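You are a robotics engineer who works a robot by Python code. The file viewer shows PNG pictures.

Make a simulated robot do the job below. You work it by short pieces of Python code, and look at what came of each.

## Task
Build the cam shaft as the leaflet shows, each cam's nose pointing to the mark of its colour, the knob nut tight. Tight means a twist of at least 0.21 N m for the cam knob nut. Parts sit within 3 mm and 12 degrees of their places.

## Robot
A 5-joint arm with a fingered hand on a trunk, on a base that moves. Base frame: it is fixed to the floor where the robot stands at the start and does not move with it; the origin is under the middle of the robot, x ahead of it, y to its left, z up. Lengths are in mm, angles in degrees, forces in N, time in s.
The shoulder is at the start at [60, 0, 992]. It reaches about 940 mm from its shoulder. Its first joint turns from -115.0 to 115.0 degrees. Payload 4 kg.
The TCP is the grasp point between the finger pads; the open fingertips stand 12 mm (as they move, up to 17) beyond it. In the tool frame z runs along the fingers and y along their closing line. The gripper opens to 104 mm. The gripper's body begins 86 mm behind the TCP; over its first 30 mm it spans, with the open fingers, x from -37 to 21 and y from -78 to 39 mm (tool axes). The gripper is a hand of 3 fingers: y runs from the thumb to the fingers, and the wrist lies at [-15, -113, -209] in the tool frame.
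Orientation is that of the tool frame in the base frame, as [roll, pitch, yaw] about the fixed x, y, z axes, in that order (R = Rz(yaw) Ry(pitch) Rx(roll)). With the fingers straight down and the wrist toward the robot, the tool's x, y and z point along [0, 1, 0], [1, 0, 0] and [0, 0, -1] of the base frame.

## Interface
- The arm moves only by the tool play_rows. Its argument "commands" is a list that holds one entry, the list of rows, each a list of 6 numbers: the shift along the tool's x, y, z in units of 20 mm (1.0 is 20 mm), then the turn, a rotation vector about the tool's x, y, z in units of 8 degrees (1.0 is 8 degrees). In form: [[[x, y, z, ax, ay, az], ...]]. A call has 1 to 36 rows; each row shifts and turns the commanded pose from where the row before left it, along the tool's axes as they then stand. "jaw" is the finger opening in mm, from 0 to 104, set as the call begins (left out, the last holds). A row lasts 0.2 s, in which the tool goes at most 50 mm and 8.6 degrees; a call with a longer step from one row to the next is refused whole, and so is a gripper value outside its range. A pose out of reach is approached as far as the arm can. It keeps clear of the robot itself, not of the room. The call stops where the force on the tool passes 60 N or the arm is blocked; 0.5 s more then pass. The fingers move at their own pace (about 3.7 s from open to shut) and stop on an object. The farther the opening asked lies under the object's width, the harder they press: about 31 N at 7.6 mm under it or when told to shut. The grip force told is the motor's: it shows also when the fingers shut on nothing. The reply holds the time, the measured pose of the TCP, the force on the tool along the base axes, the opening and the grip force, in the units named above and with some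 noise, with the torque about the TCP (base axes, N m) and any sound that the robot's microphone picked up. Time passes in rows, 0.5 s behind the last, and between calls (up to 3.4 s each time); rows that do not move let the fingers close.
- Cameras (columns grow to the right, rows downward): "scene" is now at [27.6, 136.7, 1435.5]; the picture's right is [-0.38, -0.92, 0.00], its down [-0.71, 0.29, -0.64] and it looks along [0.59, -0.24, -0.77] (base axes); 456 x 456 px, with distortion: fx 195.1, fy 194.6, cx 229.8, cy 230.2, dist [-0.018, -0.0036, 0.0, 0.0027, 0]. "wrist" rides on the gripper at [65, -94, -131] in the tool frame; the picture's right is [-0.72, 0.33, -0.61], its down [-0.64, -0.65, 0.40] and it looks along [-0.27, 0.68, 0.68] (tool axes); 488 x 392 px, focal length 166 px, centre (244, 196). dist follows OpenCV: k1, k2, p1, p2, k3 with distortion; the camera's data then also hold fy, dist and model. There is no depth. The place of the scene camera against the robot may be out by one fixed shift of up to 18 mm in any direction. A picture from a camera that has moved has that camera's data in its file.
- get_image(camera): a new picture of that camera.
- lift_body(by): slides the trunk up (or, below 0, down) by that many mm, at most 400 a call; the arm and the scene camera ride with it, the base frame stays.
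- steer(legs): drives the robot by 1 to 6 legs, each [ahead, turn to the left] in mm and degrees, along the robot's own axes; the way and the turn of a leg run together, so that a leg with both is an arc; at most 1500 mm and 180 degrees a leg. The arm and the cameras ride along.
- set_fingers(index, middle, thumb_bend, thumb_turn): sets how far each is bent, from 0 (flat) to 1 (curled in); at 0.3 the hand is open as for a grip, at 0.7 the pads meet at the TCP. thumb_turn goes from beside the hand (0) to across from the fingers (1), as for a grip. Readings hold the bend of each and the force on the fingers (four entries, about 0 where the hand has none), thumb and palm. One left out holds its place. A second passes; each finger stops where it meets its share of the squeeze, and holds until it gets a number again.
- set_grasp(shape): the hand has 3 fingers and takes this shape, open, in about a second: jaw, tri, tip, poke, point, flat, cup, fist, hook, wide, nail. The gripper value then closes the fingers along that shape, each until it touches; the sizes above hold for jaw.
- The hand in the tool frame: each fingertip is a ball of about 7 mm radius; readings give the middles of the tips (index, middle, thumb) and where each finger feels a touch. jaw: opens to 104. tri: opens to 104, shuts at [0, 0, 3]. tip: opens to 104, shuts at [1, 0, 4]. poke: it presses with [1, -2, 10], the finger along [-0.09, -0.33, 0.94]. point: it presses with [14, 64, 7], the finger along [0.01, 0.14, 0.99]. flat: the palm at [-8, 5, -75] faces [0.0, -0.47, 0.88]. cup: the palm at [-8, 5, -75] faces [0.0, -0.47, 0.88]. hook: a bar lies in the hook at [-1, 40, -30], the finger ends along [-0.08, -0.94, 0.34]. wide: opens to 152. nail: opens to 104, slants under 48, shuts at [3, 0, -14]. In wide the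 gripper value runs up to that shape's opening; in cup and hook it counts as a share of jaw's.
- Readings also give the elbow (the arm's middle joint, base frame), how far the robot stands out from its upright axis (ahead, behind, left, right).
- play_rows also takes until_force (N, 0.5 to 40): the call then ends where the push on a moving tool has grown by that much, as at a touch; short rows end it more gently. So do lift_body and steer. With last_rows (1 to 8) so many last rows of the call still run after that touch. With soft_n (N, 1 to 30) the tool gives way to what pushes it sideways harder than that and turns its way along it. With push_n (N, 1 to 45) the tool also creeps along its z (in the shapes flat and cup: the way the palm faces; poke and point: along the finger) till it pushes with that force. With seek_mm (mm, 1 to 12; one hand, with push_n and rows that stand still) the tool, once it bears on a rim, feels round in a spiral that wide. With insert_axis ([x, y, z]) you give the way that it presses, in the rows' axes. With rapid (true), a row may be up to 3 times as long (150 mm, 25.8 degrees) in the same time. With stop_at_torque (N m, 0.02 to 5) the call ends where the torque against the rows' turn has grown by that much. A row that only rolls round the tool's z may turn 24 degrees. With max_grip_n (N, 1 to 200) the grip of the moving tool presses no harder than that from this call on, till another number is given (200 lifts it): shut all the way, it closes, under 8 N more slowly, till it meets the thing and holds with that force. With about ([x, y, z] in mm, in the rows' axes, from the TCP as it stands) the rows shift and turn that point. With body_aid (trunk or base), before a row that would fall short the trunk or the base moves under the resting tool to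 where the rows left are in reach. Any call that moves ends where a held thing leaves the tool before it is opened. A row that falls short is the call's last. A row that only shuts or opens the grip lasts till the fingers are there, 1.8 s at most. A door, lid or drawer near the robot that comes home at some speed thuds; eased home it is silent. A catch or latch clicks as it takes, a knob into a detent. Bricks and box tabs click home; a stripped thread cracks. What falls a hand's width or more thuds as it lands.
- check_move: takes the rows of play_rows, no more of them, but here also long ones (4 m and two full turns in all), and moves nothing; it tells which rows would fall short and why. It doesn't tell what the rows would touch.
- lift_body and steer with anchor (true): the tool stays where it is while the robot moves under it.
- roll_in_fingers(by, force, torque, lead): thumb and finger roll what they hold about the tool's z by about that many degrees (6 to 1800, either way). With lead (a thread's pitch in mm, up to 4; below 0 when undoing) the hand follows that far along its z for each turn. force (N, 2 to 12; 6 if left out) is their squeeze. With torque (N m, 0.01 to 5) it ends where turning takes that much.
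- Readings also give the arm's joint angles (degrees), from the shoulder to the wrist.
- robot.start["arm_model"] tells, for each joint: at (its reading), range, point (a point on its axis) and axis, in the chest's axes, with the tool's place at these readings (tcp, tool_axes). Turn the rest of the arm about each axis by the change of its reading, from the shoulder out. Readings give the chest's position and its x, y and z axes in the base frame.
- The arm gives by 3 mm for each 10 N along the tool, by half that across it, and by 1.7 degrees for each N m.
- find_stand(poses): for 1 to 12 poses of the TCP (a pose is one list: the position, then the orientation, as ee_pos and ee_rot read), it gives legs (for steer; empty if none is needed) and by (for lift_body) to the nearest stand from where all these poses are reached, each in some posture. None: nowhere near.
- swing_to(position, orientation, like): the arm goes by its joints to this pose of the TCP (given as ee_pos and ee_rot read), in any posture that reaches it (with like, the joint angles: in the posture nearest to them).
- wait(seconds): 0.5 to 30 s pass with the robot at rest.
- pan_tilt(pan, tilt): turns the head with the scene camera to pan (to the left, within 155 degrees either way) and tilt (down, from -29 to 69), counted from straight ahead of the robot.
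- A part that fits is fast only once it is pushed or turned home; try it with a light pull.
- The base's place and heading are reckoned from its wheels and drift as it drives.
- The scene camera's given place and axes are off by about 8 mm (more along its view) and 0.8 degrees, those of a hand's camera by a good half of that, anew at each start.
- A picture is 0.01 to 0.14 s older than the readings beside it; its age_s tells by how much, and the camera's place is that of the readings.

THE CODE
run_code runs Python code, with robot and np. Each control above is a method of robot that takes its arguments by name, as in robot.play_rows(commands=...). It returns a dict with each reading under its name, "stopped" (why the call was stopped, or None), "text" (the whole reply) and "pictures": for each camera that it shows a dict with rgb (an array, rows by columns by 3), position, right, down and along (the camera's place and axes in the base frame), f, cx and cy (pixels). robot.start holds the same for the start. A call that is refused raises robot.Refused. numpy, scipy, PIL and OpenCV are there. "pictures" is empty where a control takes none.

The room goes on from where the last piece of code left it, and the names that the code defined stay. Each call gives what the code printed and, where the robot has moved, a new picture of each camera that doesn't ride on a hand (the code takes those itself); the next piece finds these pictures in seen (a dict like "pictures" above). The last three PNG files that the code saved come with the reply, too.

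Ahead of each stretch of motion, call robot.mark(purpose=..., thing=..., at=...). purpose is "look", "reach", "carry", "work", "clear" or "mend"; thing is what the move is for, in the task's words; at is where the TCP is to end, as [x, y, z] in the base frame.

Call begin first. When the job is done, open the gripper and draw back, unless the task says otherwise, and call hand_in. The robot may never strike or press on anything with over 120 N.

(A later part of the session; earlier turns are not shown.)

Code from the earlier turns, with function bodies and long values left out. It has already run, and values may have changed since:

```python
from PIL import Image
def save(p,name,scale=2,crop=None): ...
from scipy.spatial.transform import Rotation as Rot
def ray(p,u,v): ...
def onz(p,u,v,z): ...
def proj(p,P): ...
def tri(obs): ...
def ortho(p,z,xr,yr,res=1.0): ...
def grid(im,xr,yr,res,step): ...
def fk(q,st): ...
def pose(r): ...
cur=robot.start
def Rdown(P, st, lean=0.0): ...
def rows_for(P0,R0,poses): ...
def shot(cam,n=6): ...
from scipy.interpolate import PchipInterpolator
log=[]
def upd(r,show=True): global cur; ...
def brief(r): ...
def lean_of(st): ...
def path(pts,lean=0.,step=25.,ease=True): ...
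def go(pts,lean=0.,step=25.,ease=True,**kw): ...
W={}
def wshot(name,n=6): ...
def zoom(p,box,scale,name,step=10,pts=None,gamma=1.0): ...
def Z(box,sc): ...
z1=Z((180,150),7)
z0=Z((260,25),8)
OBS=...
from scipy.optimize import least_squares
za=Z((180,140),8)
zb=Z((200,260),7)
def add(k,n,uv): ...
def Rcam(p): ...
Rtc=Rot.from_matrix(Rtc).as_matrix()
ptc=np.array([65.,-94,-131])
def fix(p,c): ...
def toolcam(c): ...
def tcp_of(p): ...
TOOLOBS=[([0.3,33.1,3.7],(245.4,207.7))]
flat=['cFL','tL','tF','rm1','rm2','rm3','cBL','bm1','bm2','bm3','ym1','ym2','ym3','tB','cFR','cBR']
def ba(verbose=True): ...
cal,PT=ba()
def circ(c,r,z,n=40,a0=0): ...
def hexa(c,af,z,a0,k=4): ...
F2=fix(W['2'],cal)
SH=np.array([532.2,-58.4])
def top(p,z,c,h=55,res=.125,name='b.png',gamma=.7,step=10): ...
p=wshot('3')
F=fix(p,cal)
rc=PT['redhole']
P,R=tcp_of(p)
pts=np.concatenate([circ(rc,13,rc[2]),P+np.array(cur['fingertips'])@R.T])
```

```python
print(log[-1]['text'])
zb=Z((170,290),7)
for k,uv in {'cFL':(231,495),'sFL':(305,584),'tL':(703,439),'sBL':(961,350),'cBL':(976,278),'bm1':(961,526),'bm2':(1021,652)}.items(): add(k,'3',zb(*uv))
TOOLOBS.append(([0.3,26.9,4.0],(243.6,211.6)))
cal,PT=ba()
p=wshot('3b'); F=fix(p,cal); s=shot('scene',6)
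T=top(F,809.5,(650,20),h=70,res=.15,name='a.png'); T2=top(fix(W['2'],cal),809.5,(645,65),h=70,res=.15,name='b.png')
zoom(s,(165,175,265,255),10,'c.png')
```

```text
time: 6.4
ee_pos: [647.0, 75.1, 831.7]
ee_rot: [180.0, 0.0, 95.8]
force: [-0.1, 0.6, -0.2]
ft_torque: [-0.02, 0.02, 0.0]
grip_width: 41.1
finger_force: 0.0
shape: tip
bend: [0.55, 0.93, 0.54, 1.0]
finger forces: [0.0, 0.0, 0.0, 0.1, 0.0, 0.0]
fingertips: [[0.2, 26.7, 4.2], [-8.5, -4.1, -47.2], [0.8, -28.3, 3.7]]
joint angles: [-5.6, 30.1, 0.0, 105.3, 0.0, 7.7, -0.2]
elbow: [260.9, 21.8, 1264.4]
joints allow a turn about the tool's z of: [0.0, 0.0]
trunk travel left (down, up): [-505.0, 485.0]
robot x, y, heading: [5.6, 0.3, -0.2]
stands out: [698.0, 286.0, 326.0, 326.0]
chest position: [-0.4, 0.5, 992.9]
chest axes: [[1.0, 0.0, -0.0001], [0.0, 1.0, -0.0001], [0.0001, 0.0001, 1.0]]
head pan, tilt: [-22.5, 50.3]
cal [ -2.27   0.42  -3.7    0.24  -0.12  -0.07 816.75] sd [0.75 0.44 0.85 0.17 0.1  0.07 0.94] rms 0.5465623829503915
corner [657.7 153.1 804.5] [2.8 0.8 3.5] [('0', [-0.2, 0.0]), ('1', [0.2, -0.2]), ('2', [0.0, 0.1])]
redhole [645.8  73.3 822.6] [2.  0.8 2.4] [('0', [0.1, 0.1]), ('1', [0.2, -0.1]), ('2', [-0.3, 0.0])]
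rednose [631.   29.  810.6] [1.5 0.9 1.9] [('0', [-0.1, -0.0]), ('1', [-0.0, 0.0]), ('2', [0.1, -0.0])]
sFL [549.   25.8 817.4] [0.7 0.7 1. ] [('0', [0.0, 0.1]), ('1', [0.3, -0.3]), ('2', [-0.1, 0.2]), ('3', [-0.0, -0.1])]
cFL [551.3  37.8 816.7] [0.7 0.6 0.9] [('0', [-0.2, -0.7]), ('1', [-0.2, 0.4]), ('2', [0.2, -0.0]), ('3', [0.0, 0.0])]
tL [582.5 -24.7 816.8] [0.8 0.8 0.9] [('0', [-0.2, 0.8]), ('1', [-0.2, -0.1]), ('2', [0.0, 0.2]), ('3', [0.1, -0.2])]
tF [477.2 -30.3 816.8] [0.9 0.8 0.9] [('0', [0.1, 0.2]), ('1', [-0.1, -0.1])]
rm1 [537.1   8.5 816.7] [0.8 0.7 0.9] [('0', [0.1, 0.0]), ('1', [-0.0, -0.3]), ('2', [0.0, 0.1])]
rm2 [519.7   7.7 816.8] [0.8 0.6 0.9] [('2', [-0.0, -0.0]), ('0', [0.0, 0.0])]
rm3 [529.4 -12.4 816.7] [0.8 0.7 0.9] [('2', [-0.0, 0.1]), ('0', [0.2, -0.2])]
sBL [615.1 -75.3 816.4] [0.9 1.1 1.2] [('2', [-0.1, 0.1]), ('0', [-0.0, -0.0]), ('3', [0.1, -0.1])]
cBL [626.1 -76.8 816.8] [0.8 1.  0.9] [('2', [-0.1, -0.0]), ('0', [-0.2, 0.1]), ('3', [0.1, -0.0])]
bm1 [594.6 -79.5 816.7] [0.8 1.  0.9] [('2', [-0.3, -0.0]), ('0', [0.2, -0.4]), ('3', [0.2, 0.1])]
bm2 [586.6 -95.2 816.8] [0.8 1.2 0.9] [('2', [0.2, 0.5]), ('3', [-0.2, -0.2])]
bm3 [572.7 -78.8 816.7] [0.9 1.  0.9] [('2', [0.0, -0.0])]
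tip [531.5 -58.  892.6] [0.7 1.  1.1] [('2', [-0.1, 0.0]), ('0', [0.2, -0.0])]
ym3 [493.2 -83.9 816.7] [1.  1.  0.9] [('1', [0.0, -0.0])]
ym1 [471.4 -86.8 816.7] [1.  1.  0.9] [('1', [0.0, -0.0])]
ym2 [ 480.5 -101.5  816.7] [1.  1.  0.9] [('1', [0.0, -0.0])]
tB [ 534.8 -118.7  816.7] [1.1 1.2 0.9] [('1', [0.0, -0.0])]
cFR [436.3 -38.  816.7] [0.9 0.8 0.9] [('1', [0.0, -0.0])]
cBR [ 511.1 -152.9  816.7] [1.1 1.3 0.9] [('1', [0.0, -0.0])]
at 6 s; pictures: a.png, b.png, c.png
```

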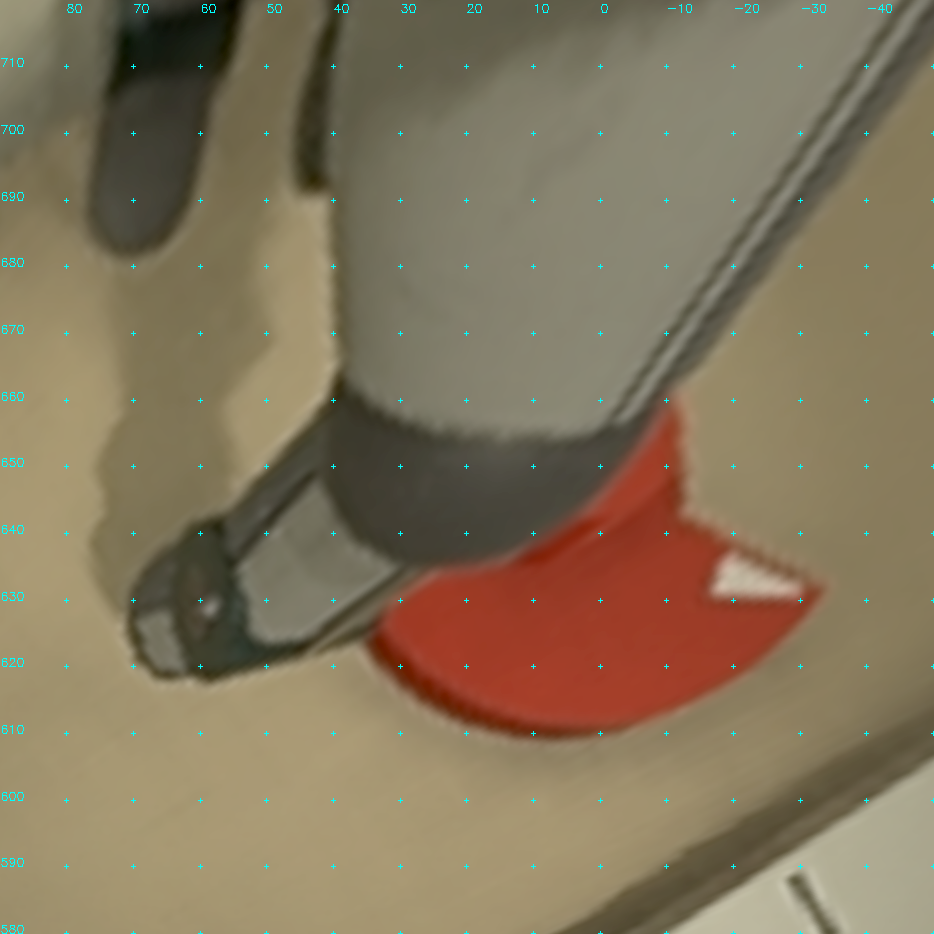

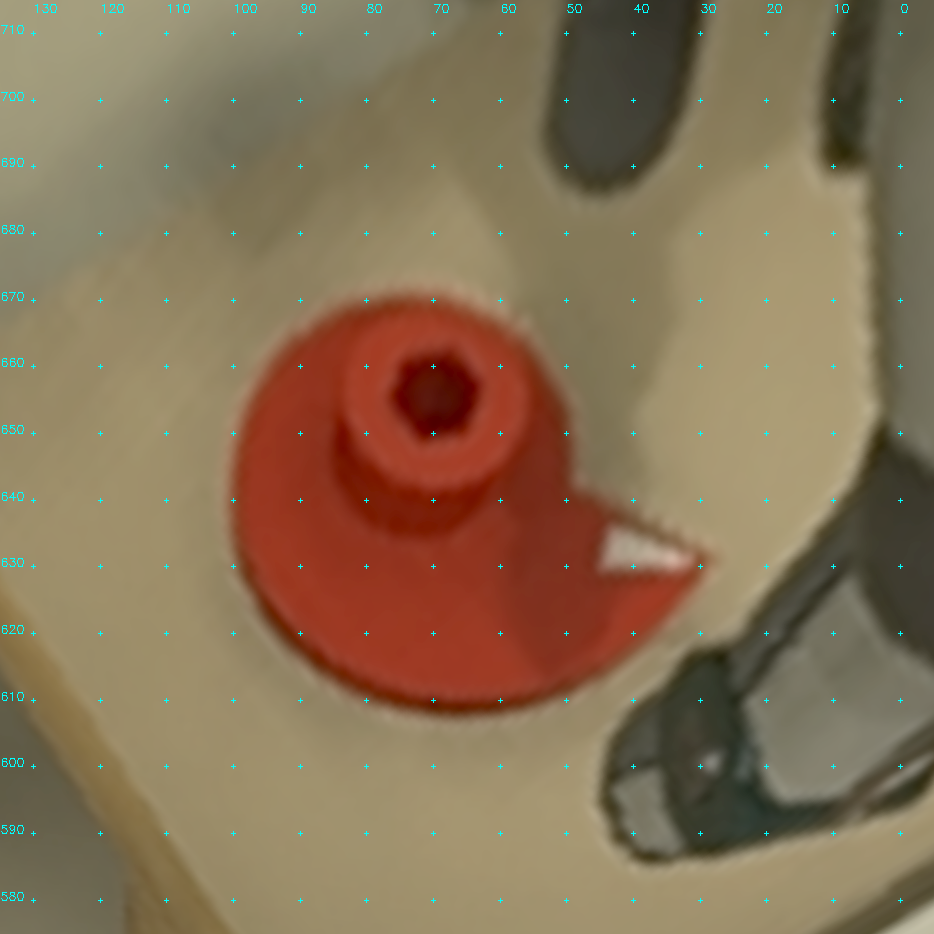

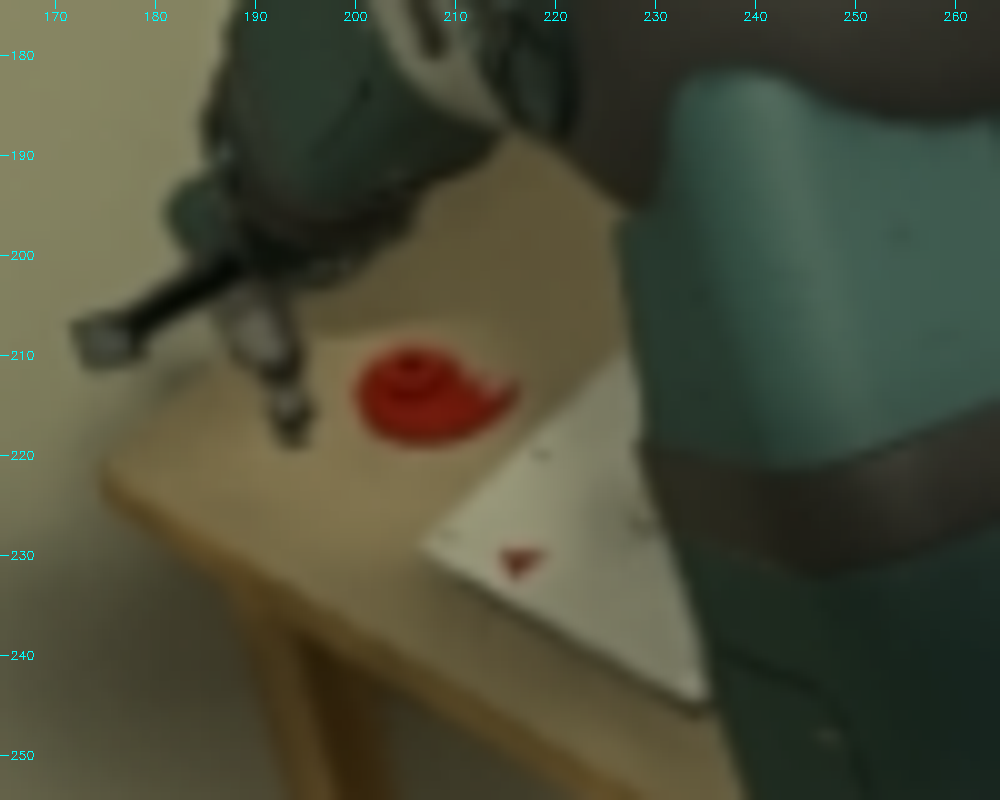

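```python
def here():
    p=robot.get_image(camera='wrist')['pictures']['wrist']; P,R=tcp_of(p); return P,Rot.from_matrix(R).as_matrix()
def path(pts,lean=0.,step=25.,ease=True):
    P0,R0=here(); l0=lean_of(cur)
    W_=np.array([P0]+[np.array(p,float) for p in pts]); s=np.r_[0,np.cumsum(np.linalg.norm(np.diff(W_,axis=0),axis=1))]
    f=PchipInterpolator(s,W_,axis=0); k=1.5 if ease else 1
    n=int(min(36,max(1,np.ceil(k*s[-1]/step),np.ceil(k*abs(lean-l0)/7))))
    u=np.arange(1,n+1)/n
    if ease: u=u*u*(3-2*u)
    return rows_for(P0,R0,[(f(x*s[-1]),Rdown(f(x*s[-1]),cur,l0+(lean-l0)*x)) for x in u])
robot.mark(purpose='reach',thing='red cam',at=[646.5,11.5,823])
go([[648,42,839],[646.5,11.5,837]],0,step=20)
p=wshot('4'); print(cur['fingertips'],tcp_of(p)[0])
F=fix(p,cal); P,R=tcp_of(p)
T=top(F,822.6,(646,5),h=55,res=.125,name='a.png'); save(p,'w.png',2.5); zoom(p,(120,240,320,392),6,'b.png')
```

```text
t 7.8 P [647.6, 12.6, 836.1] rot [179.9, -0.3, 89.2] F [0.3, -0.3, -0.4] T [-0.01, 0.0, 0.01] w 41.1 ff 0.1 stop None
[[0.2, 26.7, 4.2], [-8.5, -4.1, -47.2], [0.8, -28.3, 3.7]] [647.57  12.17 838.55]
at 8 s; pictures: scene, a.png, w.png, b.png
```

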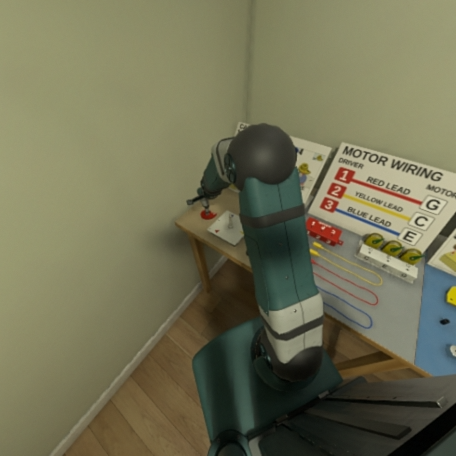

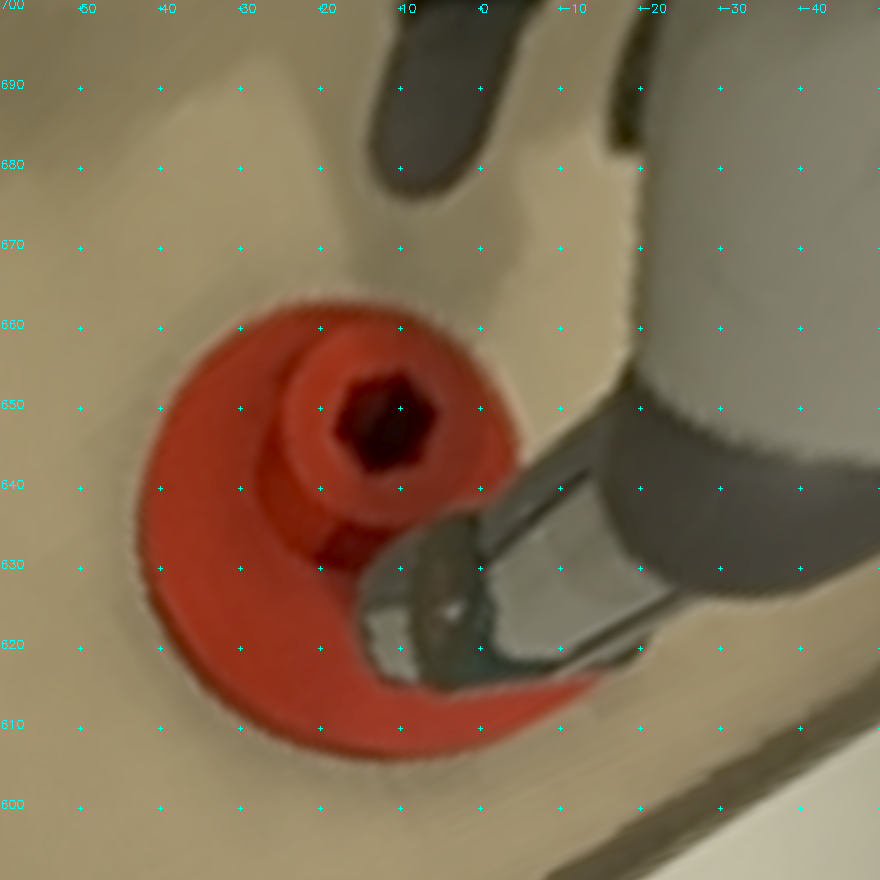

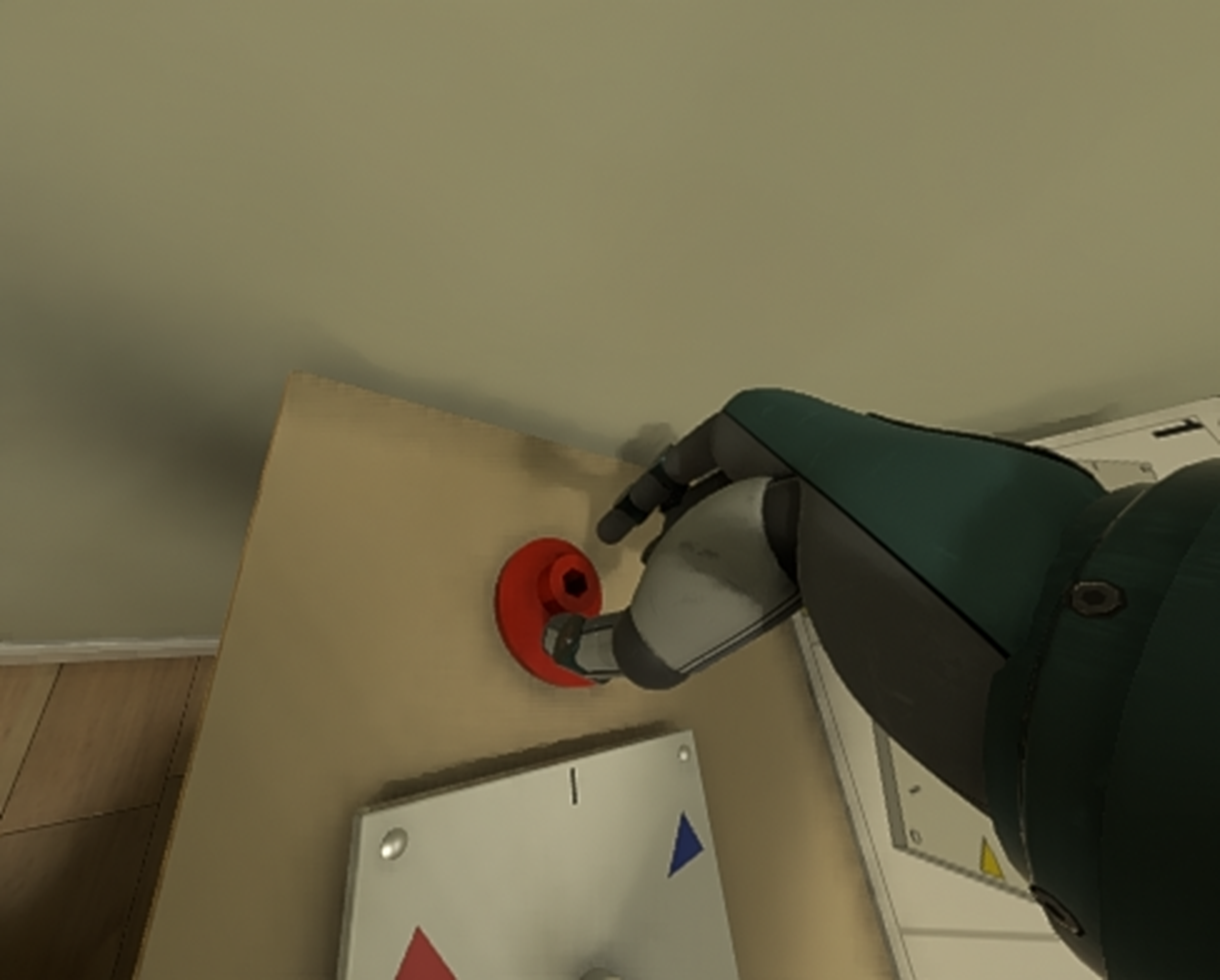

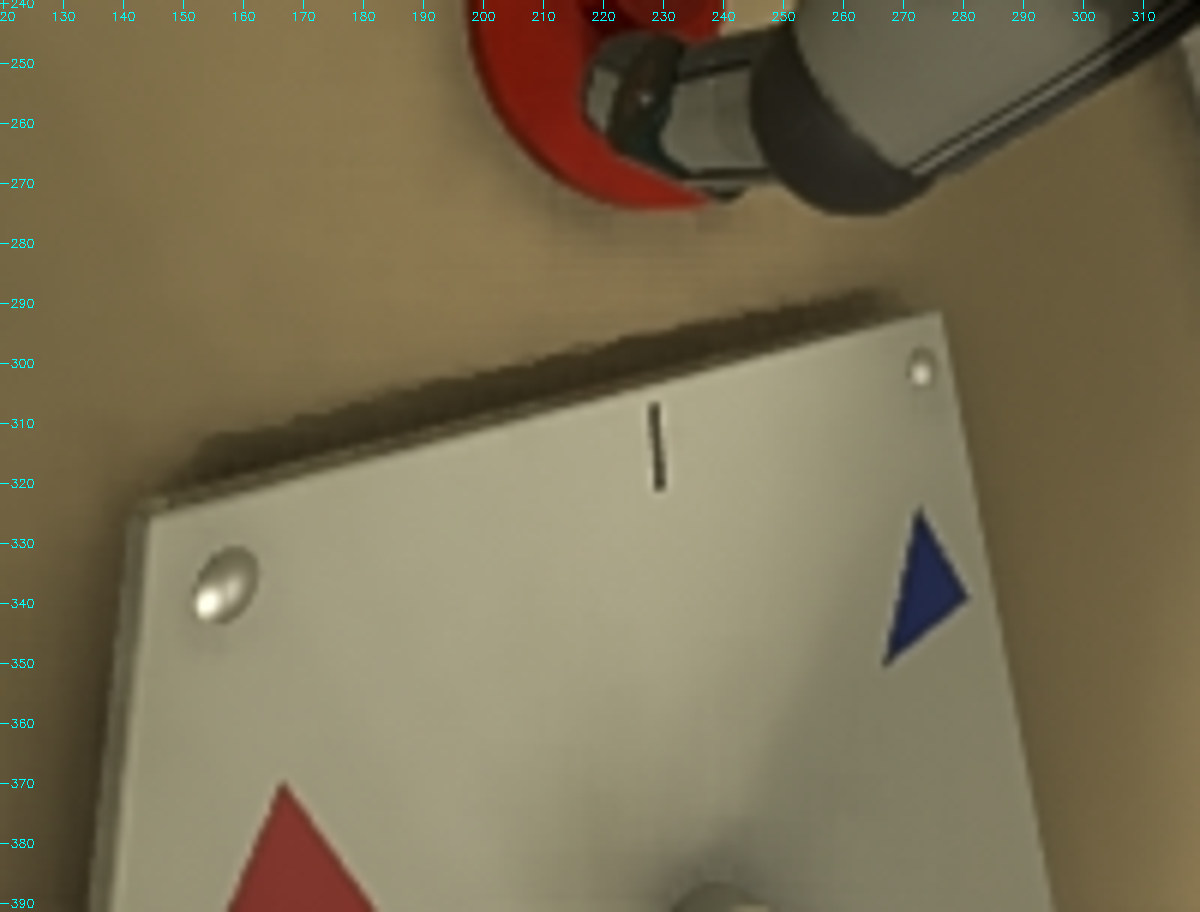

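```python
zb=Z((120,240),6)
for k,uv in {'cFL':(150,518),'sFL':(227,585),'tL':(657,447),'sBL':(921,368),'cBL':(941,310),'bm1':(920,506),'bm2':(970,598),'bm3':(884,668),'rm1':(283,779)}.items(): add(k,'4',zb(*uv))
def zrows(ds): return [[0,0,d/20,0,0,0] for d in ds]
r=upd(robot.play_rows(commands=[zrows([4,4,2.5,1.2]+[.6]*18+[-1.2])],until_force=2.5,last_rows=1))
p=wshot('5'); print(tcp_of(p)[0]); F=fix(p,cal)
T=top(F,822.6,(646,5),h=55,res=.125,name='a.png')
```

```text
time: 12.3
ee_pos: [645.3, 10.8, 818.5]
ee_rot: [179.9, -0.3, 89.2]
force: [0.1, 0.7, -0.3]
ft_torque: [-0.01, 0.0, -0.01]
grip_width: 41.4
finger_force: 0.0
shape: tip
bend: [0.55, 0.93, 0.55, 1.0]
finger forces: [0.0, 0.0, 0.0, 0.0, 0.1, 0.0]
fingertips: [[0.2, 26.7, 4.2], [-8.5, -4.1, -47.2], [0.8, -28.3, 3.7]]
joint angles: [0.5, 30.8, 0.0, 106.8, 0.0, 5.3, 0.4]
elbow: [265.6, -1.5, 1263.0]
joints allow a turn about the tool's z of: [0.0, 0.0]
a touch in row 18; it went on from row 23
trunk travel left (down, up): [-505.0, 485.0]
robot x, y, heading: [5.6, 0.3, -0.2]
stands out: [698.0, 286.0, 326.0, 326.0]
chest position: [-0.5, 0.5, 992.9]
chest axes: [[1.0, 0.0, 0.0], [0.0, 1.0, -0.0001], [0.0, 0.0001, 1.0]]
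head pan, tilt: [-22.5, 50.3]
[646.77  11.44 818.81]
at 12 s; pictures: scene, a.png
```

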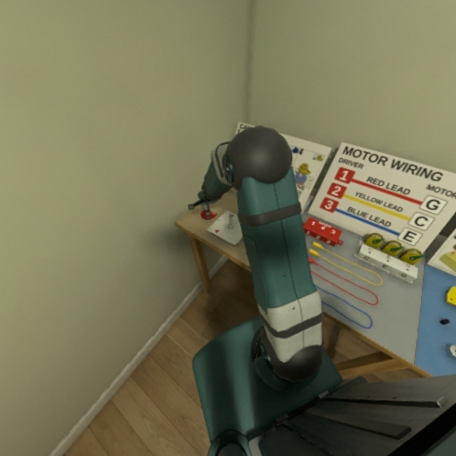

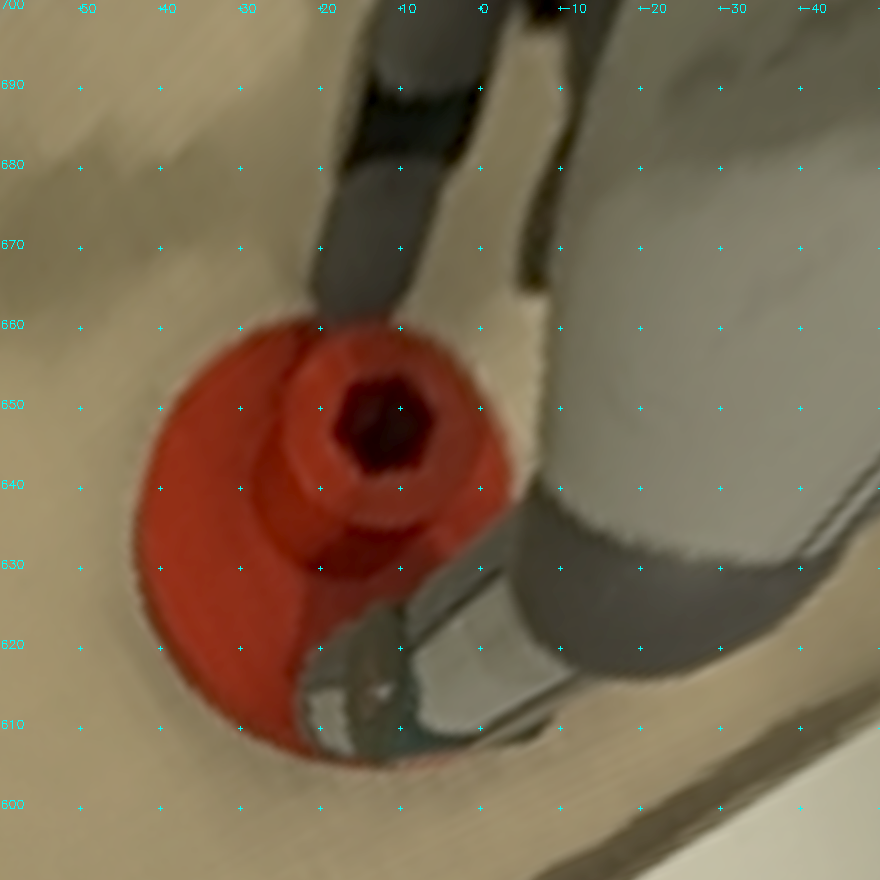

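```python
ZCON={'rednose':(807.2,.7)}
def ba(verbose=True,ps=.5):
    keys=[k for k in OBS if len(OBS[k])>1 or k in flat]
    views=sorted({n for k in keys for n in OBS[k]}); nv=len(views)
    X0=[PT[k] if k in PT else tri([(fix(W[n],cal),*uv) for n,uv in OBS[k].items()])[0] for k in keys]
    def cams(x):
        F={}
        for i,n in enumerate(views):
            F[n]=fix(W[n],x[:6]); F[n]['position']=F[n]['position']+x[7+3*i:10+3*i]
        return F
    def res(x):
        c=x[:6];zp=x[6];X=x[7+3*nv:].reshape(-1,3);F=cams(x);r=list(c[:3]/3.)+list(c[3:]/.4)+list(x[7:7+3*nv]/ps)
        for k,P in zip(keys,X):
            for n,uv in OBS[k].items(): r+=list((proj(F[n],P)[0]-uv)/.25)
            if k in flat: r.append((P[2]-zp)/.1)
            if k in ZCON: r.append((P[2]-ZCON[k][0])/ZCON[k][1])
        for P,uv in TOOLOBS: r+=list((proj(toolcam(c),np.array(P))[0]-uv)/.5)
        return np.array(r)
    s=least_squares(res,np.r_[cal,815,np.zeros(3*nv),np.ravel(X0)],loss='soft_l1')
    sd=np.sqrt(np.diag(np.linalg.inv(s.jac.T@s.jac))); o=7+3*nv
    PT_=dict(zip(keys,s.x[o:].reshape(-1,3))); F=cams(s.x)
    print('cal',s.x[:7].round(2),'sd',sd[:7].round(2),'rms',np.sqrt(np.mean(s.fun**2))); print(dict(zip(views,s.x[7:o].reshape(-1,3).round(1).tolist())))
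    if verbose:
        for i,k in enumerate(keys):
            if verbose is True or k in verbose: print(k,PT_[k].round(1),sd[o+3*i:o+3+3*i].round(1),[(n,(proj(F[n],PT_[k])[0]-uv).round(1).tolist()) for n,uv in OBS[k].items()])
    return s.x[:6],PT_
add('redhole2','4',tuple(proj(fix(W['4'],cal),np.r_[T(386,423),822.6])[0]))
add('redhole2','5',tuple(proj(fix(W['5'],cal),np.r_[T(384,424),822.6])[0]))
cal,PT=ba(['corner','redhole','redhole2','rednose','tip','cFL','cBL','cFR','cBR'])
P,R=tcp_of(W['5']); h=onz(fix(W['5'],cal),*OBS['redhole2']['5'],PT['redhole'][2]); print(h,R.T@(h-P))
```

```text
cal [ -2.89   1.46  -1.81   0.32  -0.01  -0.04 813.96] sd [0.78 0.71 1.13 0.16 0.13 0.11 1.29] rms 0.6004700978498633
{'0': [0.1, 0.0, 0.2], '1': [-0.2, 0.1, -0.2], '2': [-0.1, 0.0, -0.1], '3': [0.5, 0.1, -0.0], '4': [-0.1, -0.1, 0.0], '5': [-0.1, -0.2, 0.0]}
corner [659.9 152.7 802. ] [2.5 0.9 2.9] [('0', [-0.2, -0.0]), ('1', [0.1, -0.1]), ('2', [0.0, 0.1])]
redhole [647.8  72.6 820.3] [1.9 0.8 2. ] [('0', [0.1, 0.0]), ('1', [0.2, -0.0]), ('2', [-0.3, -0.0])]
rednose [633.6  27.9 807.4] [1.  0.7 0.7] [('0', [-0.2, 0.0]), ('1', [-0.1, 0.2]), ('2', [0.1, -0.1])]
cFL [553.3  36.8 813.9] [1.  0.7 1.3] [('0', [-0.1, -0.7]), ('1', [-0.1, 0.5]), ('2', [0.4, -0.3]), ('3', [0.1, 0.0]), ('4', [-0.1, 0.1])]
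cBL [628.6 -78.7 814. ] [1.2 1.  1.3] [('2', [0.0, -0.2]), ('0', [-0.1, 0.2]), ('3', [0.1, -0.0]), ('4', [-0.1, 0.0])]
tip [532.9 -59.3 890.3] [0.9 1.  1.3] [('2', [-0.1, 0.0]), ('0', [0.1, -0.0])]
cFR [437.8 -38.9 814. ] [1.  0.9 1.3] [('1', [0.0, 0.0])]
cBR [ 512.9 -154.4  814. ] [1.2 1.3 1.3] [('1', [0.0, 0.0])]
redhole2 [650.9  10.  818.6] [5.6 3.7 8.4] [('4', [-0.0, -0.0]), ('5', [0.0, 0.0])]
[649.79  10.99 820.3 ] [-0.4   3.03 -1.49]
at 12 s; pictures: none, as the robot has not moved
```

```python
brief(robot.play_rows(commands=[[[-.2/20,1.2/20,-.5/20,0,0,0]]*2],jaw=33))
robot.mark(purpose='work',thing='red cam',at=[649,11,820])
r=upd(robot.roll_in_fingers(by=70,force=4))
p=wshot('6'); print(tcp_of(p)[0]); F=fix(p,cal)
T=top(F,819.6,(646,10),h=60,res=.125,name='a.png')
```

```text
t 13.2 P [648.8, 10.1, 819.5] rot [179.9, -0.3, 89.2] F [-0.2, -0.5, -0.8] T [-0.03, 0.03, -0.04] w 29.0 ff 0.0 stop None
time: 22.0
ee_pos: [648.8, 10.0, 819.4]
ee_rot: [179.9, -0.3, 89.2]
force: [0.6, 0.8, 0.7]
mean force: [0.14, 0.13, -0.17]
ft_torque: [0.01, 0.0, -0.03]
grip_width: 22.5
finger_force: 0.0
shape: tip
bend: [0.6, 0.93, 0.65, 1.0]
finger forces: [0.1, 0.1, 0.1, 0.0, 0.0, 0.1]
fingertips: [[8.0, 19.1, 3.6], [-8.5, -3.0, -47.6], [-8.6, -21.3, 3.9]]
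joint angles: [0.5, 31.1, 0.0, 106.2, 0.0, 5.7, 0.4]
elbow: [265.0, -2.6, 1263.4]
trunk travel left (down, up): [-505.0, 485.0]
robot x, y, heading: [5.6, 0.3, -0.2]
stands out: [695.0, 286.0, 326.0, 326.0]
chest position: [-0.5, 0.5, 992.9]
chest axes: [[1.0, 0.0, 0.0], [0.0, 1.0, -0.0001], [0.0, 0.0001, 1.0]]
head pan, tilt: [-22.5, 50.3]
fingers rolled: 71.0
strokes: 3
[648.05  10.95 820.13]
at 22 s; pictures: scene, a.png
```

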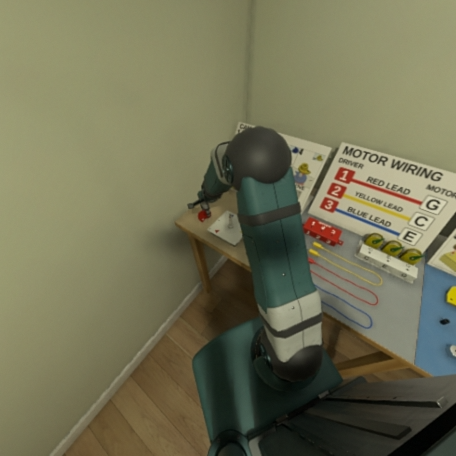

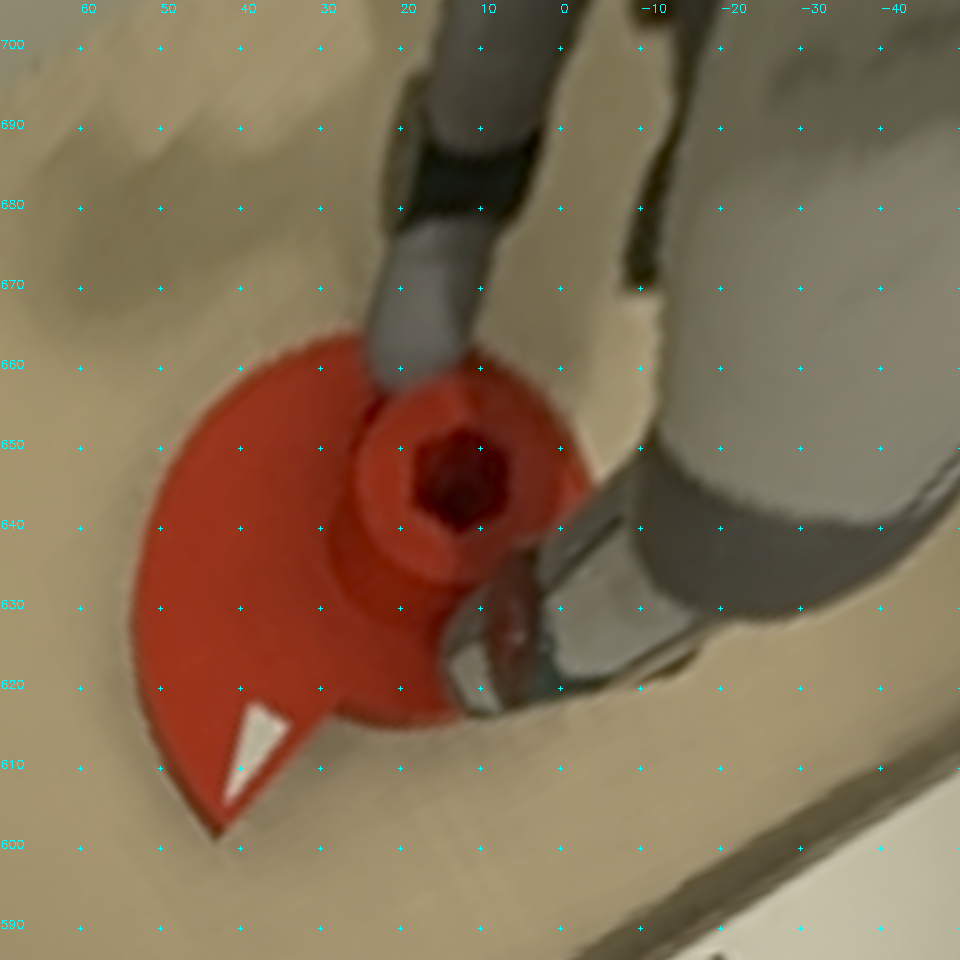

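```python
from scipy.ndimage import map_coordinates, gaussian_filter
from scipy.optimize import minimize
def fit_hole(F,z,c0,ch=0,af=11.8):
    # hex bore against the hub's top face: centre, vertex angle, width across flats
    img=F['rgb'][...,ch].astype(float)
    def edge(x,off):
        V=[]
        for k in range(6):
            a=np.radians(x[2]+30+60*k); n=np.array([np.cos(a),np.sin(a)]); t=np.array([-n[1],n[0]])
            for s_ in np.linspace(-.26,.26,9): V.append(np.r_[x[:2]+n*(x[3]/2+off)+t*s_*x[3],z])
        uv=proj(F,np.array(V)); return map_coordinates(img,[uv[:,1],uv[:,0]],order=3)
    best=min((minimize(lambda x:np.mean(edge(x,-.6)-edge(x,.6)),[c0[0],c0[1],a,af],method='Nelder-Mead',options={'initial_simplex':np.array([c0[0],c0[1],a,af])+np.r_[[[0,0,0,0]],np.diag([1,1,8,.5])],'xatol':.02,'fatol':.01}) for a in(0,20,40)),key=lambda r:r.fun)
    x=best.x; x[2]%=60; return x,best.fun
def rez(F,xy,z0,z1): return onz(F,*proj(F,np.r_[xy,z0])[0],z1)
def ang(v): return float(np.degrees(np.arctan2(v[1],v[0])))
for n,c in(('2',(648,72.5)),('4',(650,11)),('5',(650,11)),('6',(646,12.4))): print(n,fit_hole(fix(W[n],cal),819.6,c))
h=fit_hole(F,819.6,(646,12.4))[0]
for z in(807.5,806): 
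    N=rez(F,T(218,836),819.6,z); print(z,ang(N[:2]-h[:2]),np.linalg.norm(N[:2]-h[:2]), ang(T(226,805)-T(270,713)))
F2=fix(W['2'],cal); SH=np.mean([PT[k][:2] for k in('cFL','cBL','cFR','cBR')],0); print(SH)
pts=np.concatenate([circ(SH,11.5,814),circ(SH,11.5,820),hexa(SH,11,820,3),hexa(SH,11,870.5,3),circ(SH,4,876,16),circ(SH,4,889,16)])
zoom(F2,(240,335,325,392),14,'a.png',pts=proj(F2,pts))
```

```text
2 (array([648.7 ,  71.89,  41.16,  11.78]), np.float64(-34.29829586383708))
4 (array([650.37,  10.64,  41.09,  11.79]), np.float64(-38.42869280087221))
5 (array([650.19,  10.66,  40.33,  11.89]), np.float64(-34.441996176427686))
6 (array([646.1 ,  12.46,  56.01,  12.01]), np.float64(-28.37613464605879))
807.5 145.81985055841375 48.9468446286343 154.4400348281762
806 145.82056190588432 48.331739852694824 154.4400348281762
[533.15 -58.79]
at 22 s; pictures: a.png
```

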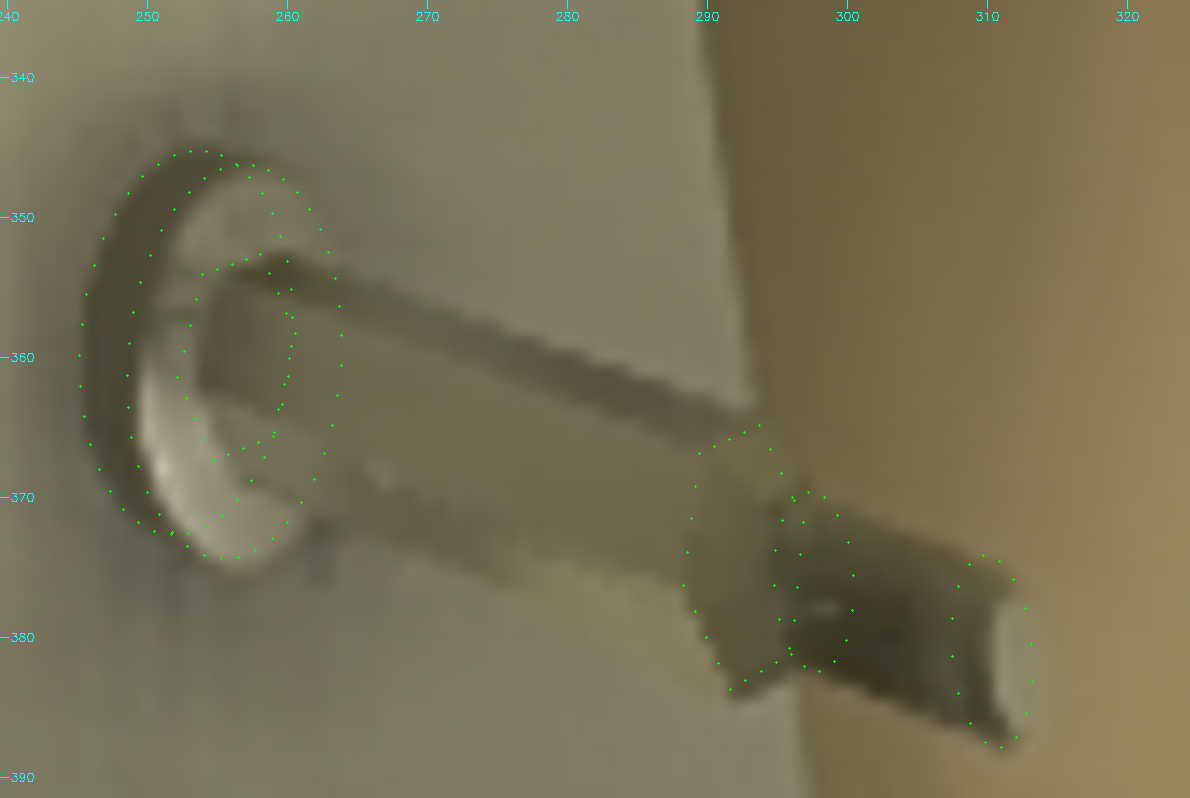

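```python
def tyaw(P): return ang(Rdown(P,cur)[:2,1])
def camstate(name,z,guess,dz=None):
    p=wshot(name); F=fix(p,cal); P,R=tcp_of(p)
    if dz is not None: z=P[2]+dz
    x,q=min((fit_hole(F,z,P[:2]+d) for d in([0,0],[-2,1.5],[2,-1],[-2,-2],[1,3])),key=lambda t:t[1])
    nose=x[2]+30+60*np.round((guess-x[2]-30)/60); ty=ang(R[:2,1])
    print('TCP',P,'hole',x,round(q,1),'in tool',R.T@(np.r_[x[:2],z]-P),'nose',round(nose,1),'tool yaw',round(ty,1),'nose at shaft',round(nose-ty+tyaw(SH),1))
    global T; T=top(F,z,P[:2].round(),h=60,res=.125,name='a.png'); return x,nose
r=brief(robot.roll_in_fingers(by=29,force=4)); print(r['fingers rolled'],r['strokes'],r['fingertips'])
camstate('7',819.6,102)
```

```text
t 31.1 P [648.8, 10.0, 819.4] rot [179.9, -0.3, 89.2] F [0.1, 0.4, -0.5] T [0.01, 0.04, -0.01] w 24.3 ff 0.1 stop it turns too hard, or the strokes slip, at about 0.01 N m
    mean force: [0.08, -0.21, 0.31]
23.0 3 [[8.4, 20.8, 4.5], [-8.1, -4.1, -48.1], [-8.8, -20.2, 3.0]]
TCP [648.05  10.95 820.13] hole [642.06  11.11  26.68   8.89] -7.2 in tool [ 0.08 -6.    0.52] nose 116.7 tool yaw -0.8 nose at shaft 108.5
at 31 s; pictures: scene, a.png
```

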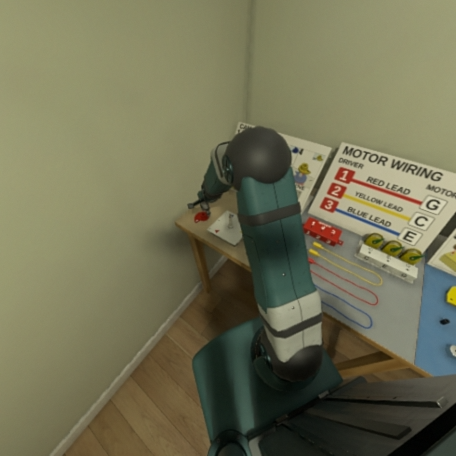

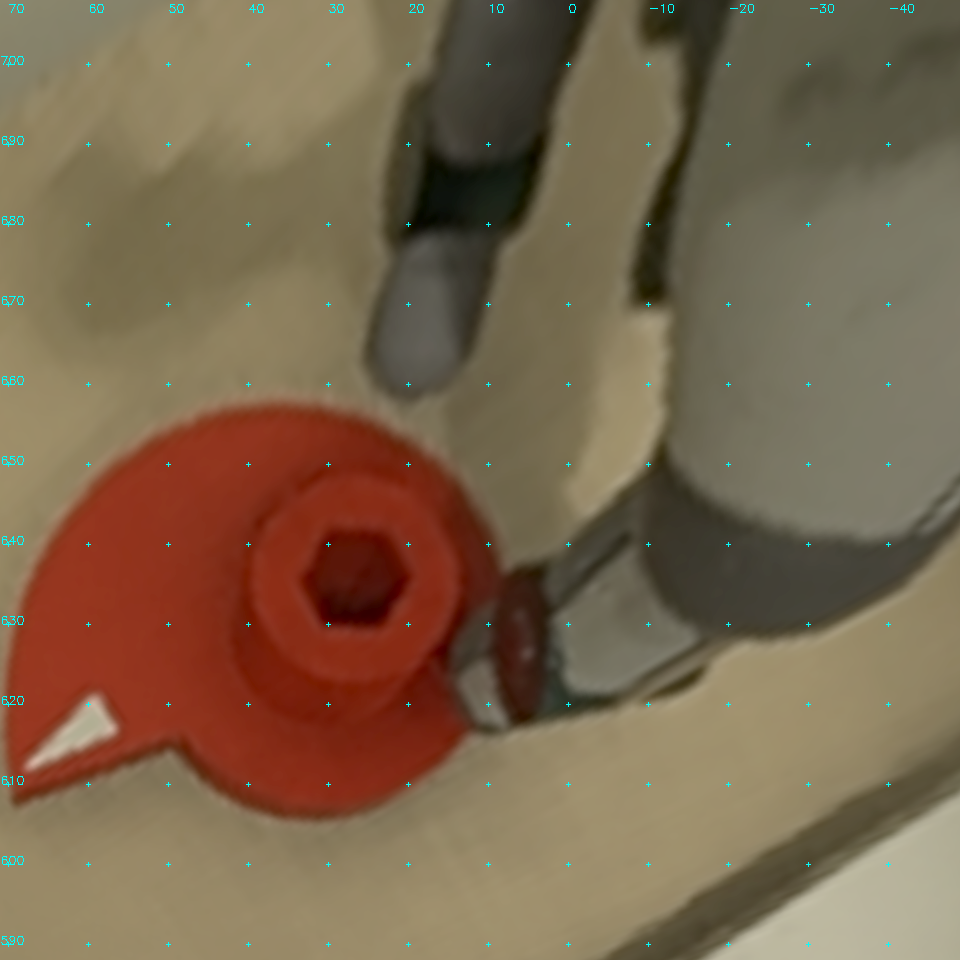

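```python
F=fix(W['7'],cal); x,q=fit_hole(F,819.6,(635.8,26.7)); print(x,q)
tgt=np.array([x[0]+1,x[1]-.3,820.5])
robot.mark(purpose='mend',thing='red cam',at=tgt.tolist())
go([[641,15,820.5],tgt],0,step=5,jaw=40)
camstate('8',819.6,122); print(cur['fingertips'])
```

```text
[635.75  26.69  28.25  12.1 ] -35.35935709793981
t 32.9 P [638.1, 25.8, 820.3] rot [-179.9, 0.1, 91.2] F [-0.5, 0.1, 0.4] T [0.02, 0.02, 0.01] w 41.3 ff 0.1 stop None
TCP [636.77  26.62 821.07] hole [635.89  27.58  26.59  11.84] -35.8 in tool [ 0.98 -0.86  1.47] nose 116.6 tool yaw 1.2 nose at shaft 106.4
[[-0.3, 27.8, 4.2], [-8.1, -4.1, -48.1], [0.4, -27.2, 3.2]]
at 33 s; pictures: scene, a.png
```

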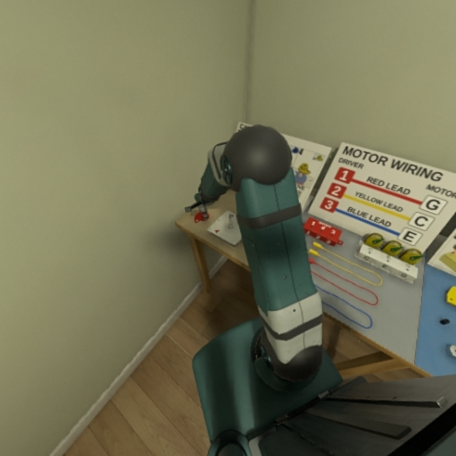

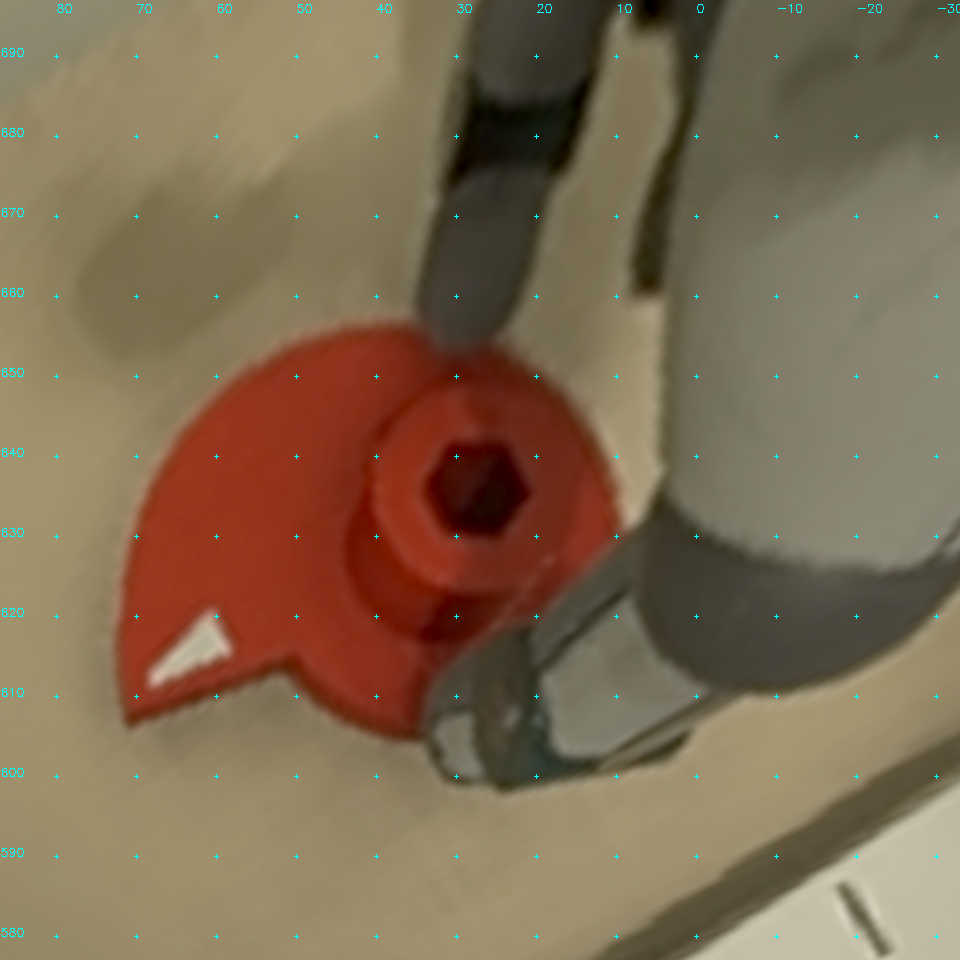

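```python
robot.mark(purpose='work',thing='red cam',at=[636.5,27.4,820.3])
brief(robot.play_rows(commands=[[[.9/20,-.3/20,.7/20,0,0,0]]],jaw=34))
r=brief(robot.roll_in_fingers(by=10,force=4)); print(r['fingers rolled'],r['strokes'],r['fingertips'])
camstate('9',819.6,103)
```

```text
t 33.6 P [638.1, 26.4, 819.8] rot [-179.9, 0.0, 91.2] F [0.9, 0.1, -0.1] T [0.03, -0.02, -0.02] w 31.6 ff 0.1 stop None
    touch: [[1.9, 12.4, 3.4], -, [1.1, -11.5, 1.1]]
t 38.6 P [638.1, 26.4, 819.8] rot [-179.9, 0.0, 91.2] F [-0.3, 0.3, 0.1] T [0.02, 0.02, -0.01] w 22.3 ff 0.1 stop None
    mean force: [-0.05, 0.13, -0.12]
9.0 1 [[6.6, 21.0, 3.4], [-8.4, -2.7, -47.1], [-7.7, -21.0, 4.4]]
TCP [638.52  27.95 818.88] hole [637.32  30.58  13.78  11.9 ] -31.4 in tool [ 2.65 -1.15 -0.73] nose 103.8 tool yaw 1.2 nose at shaft 93.7
at 39 s; pictures: scene, a.png
```

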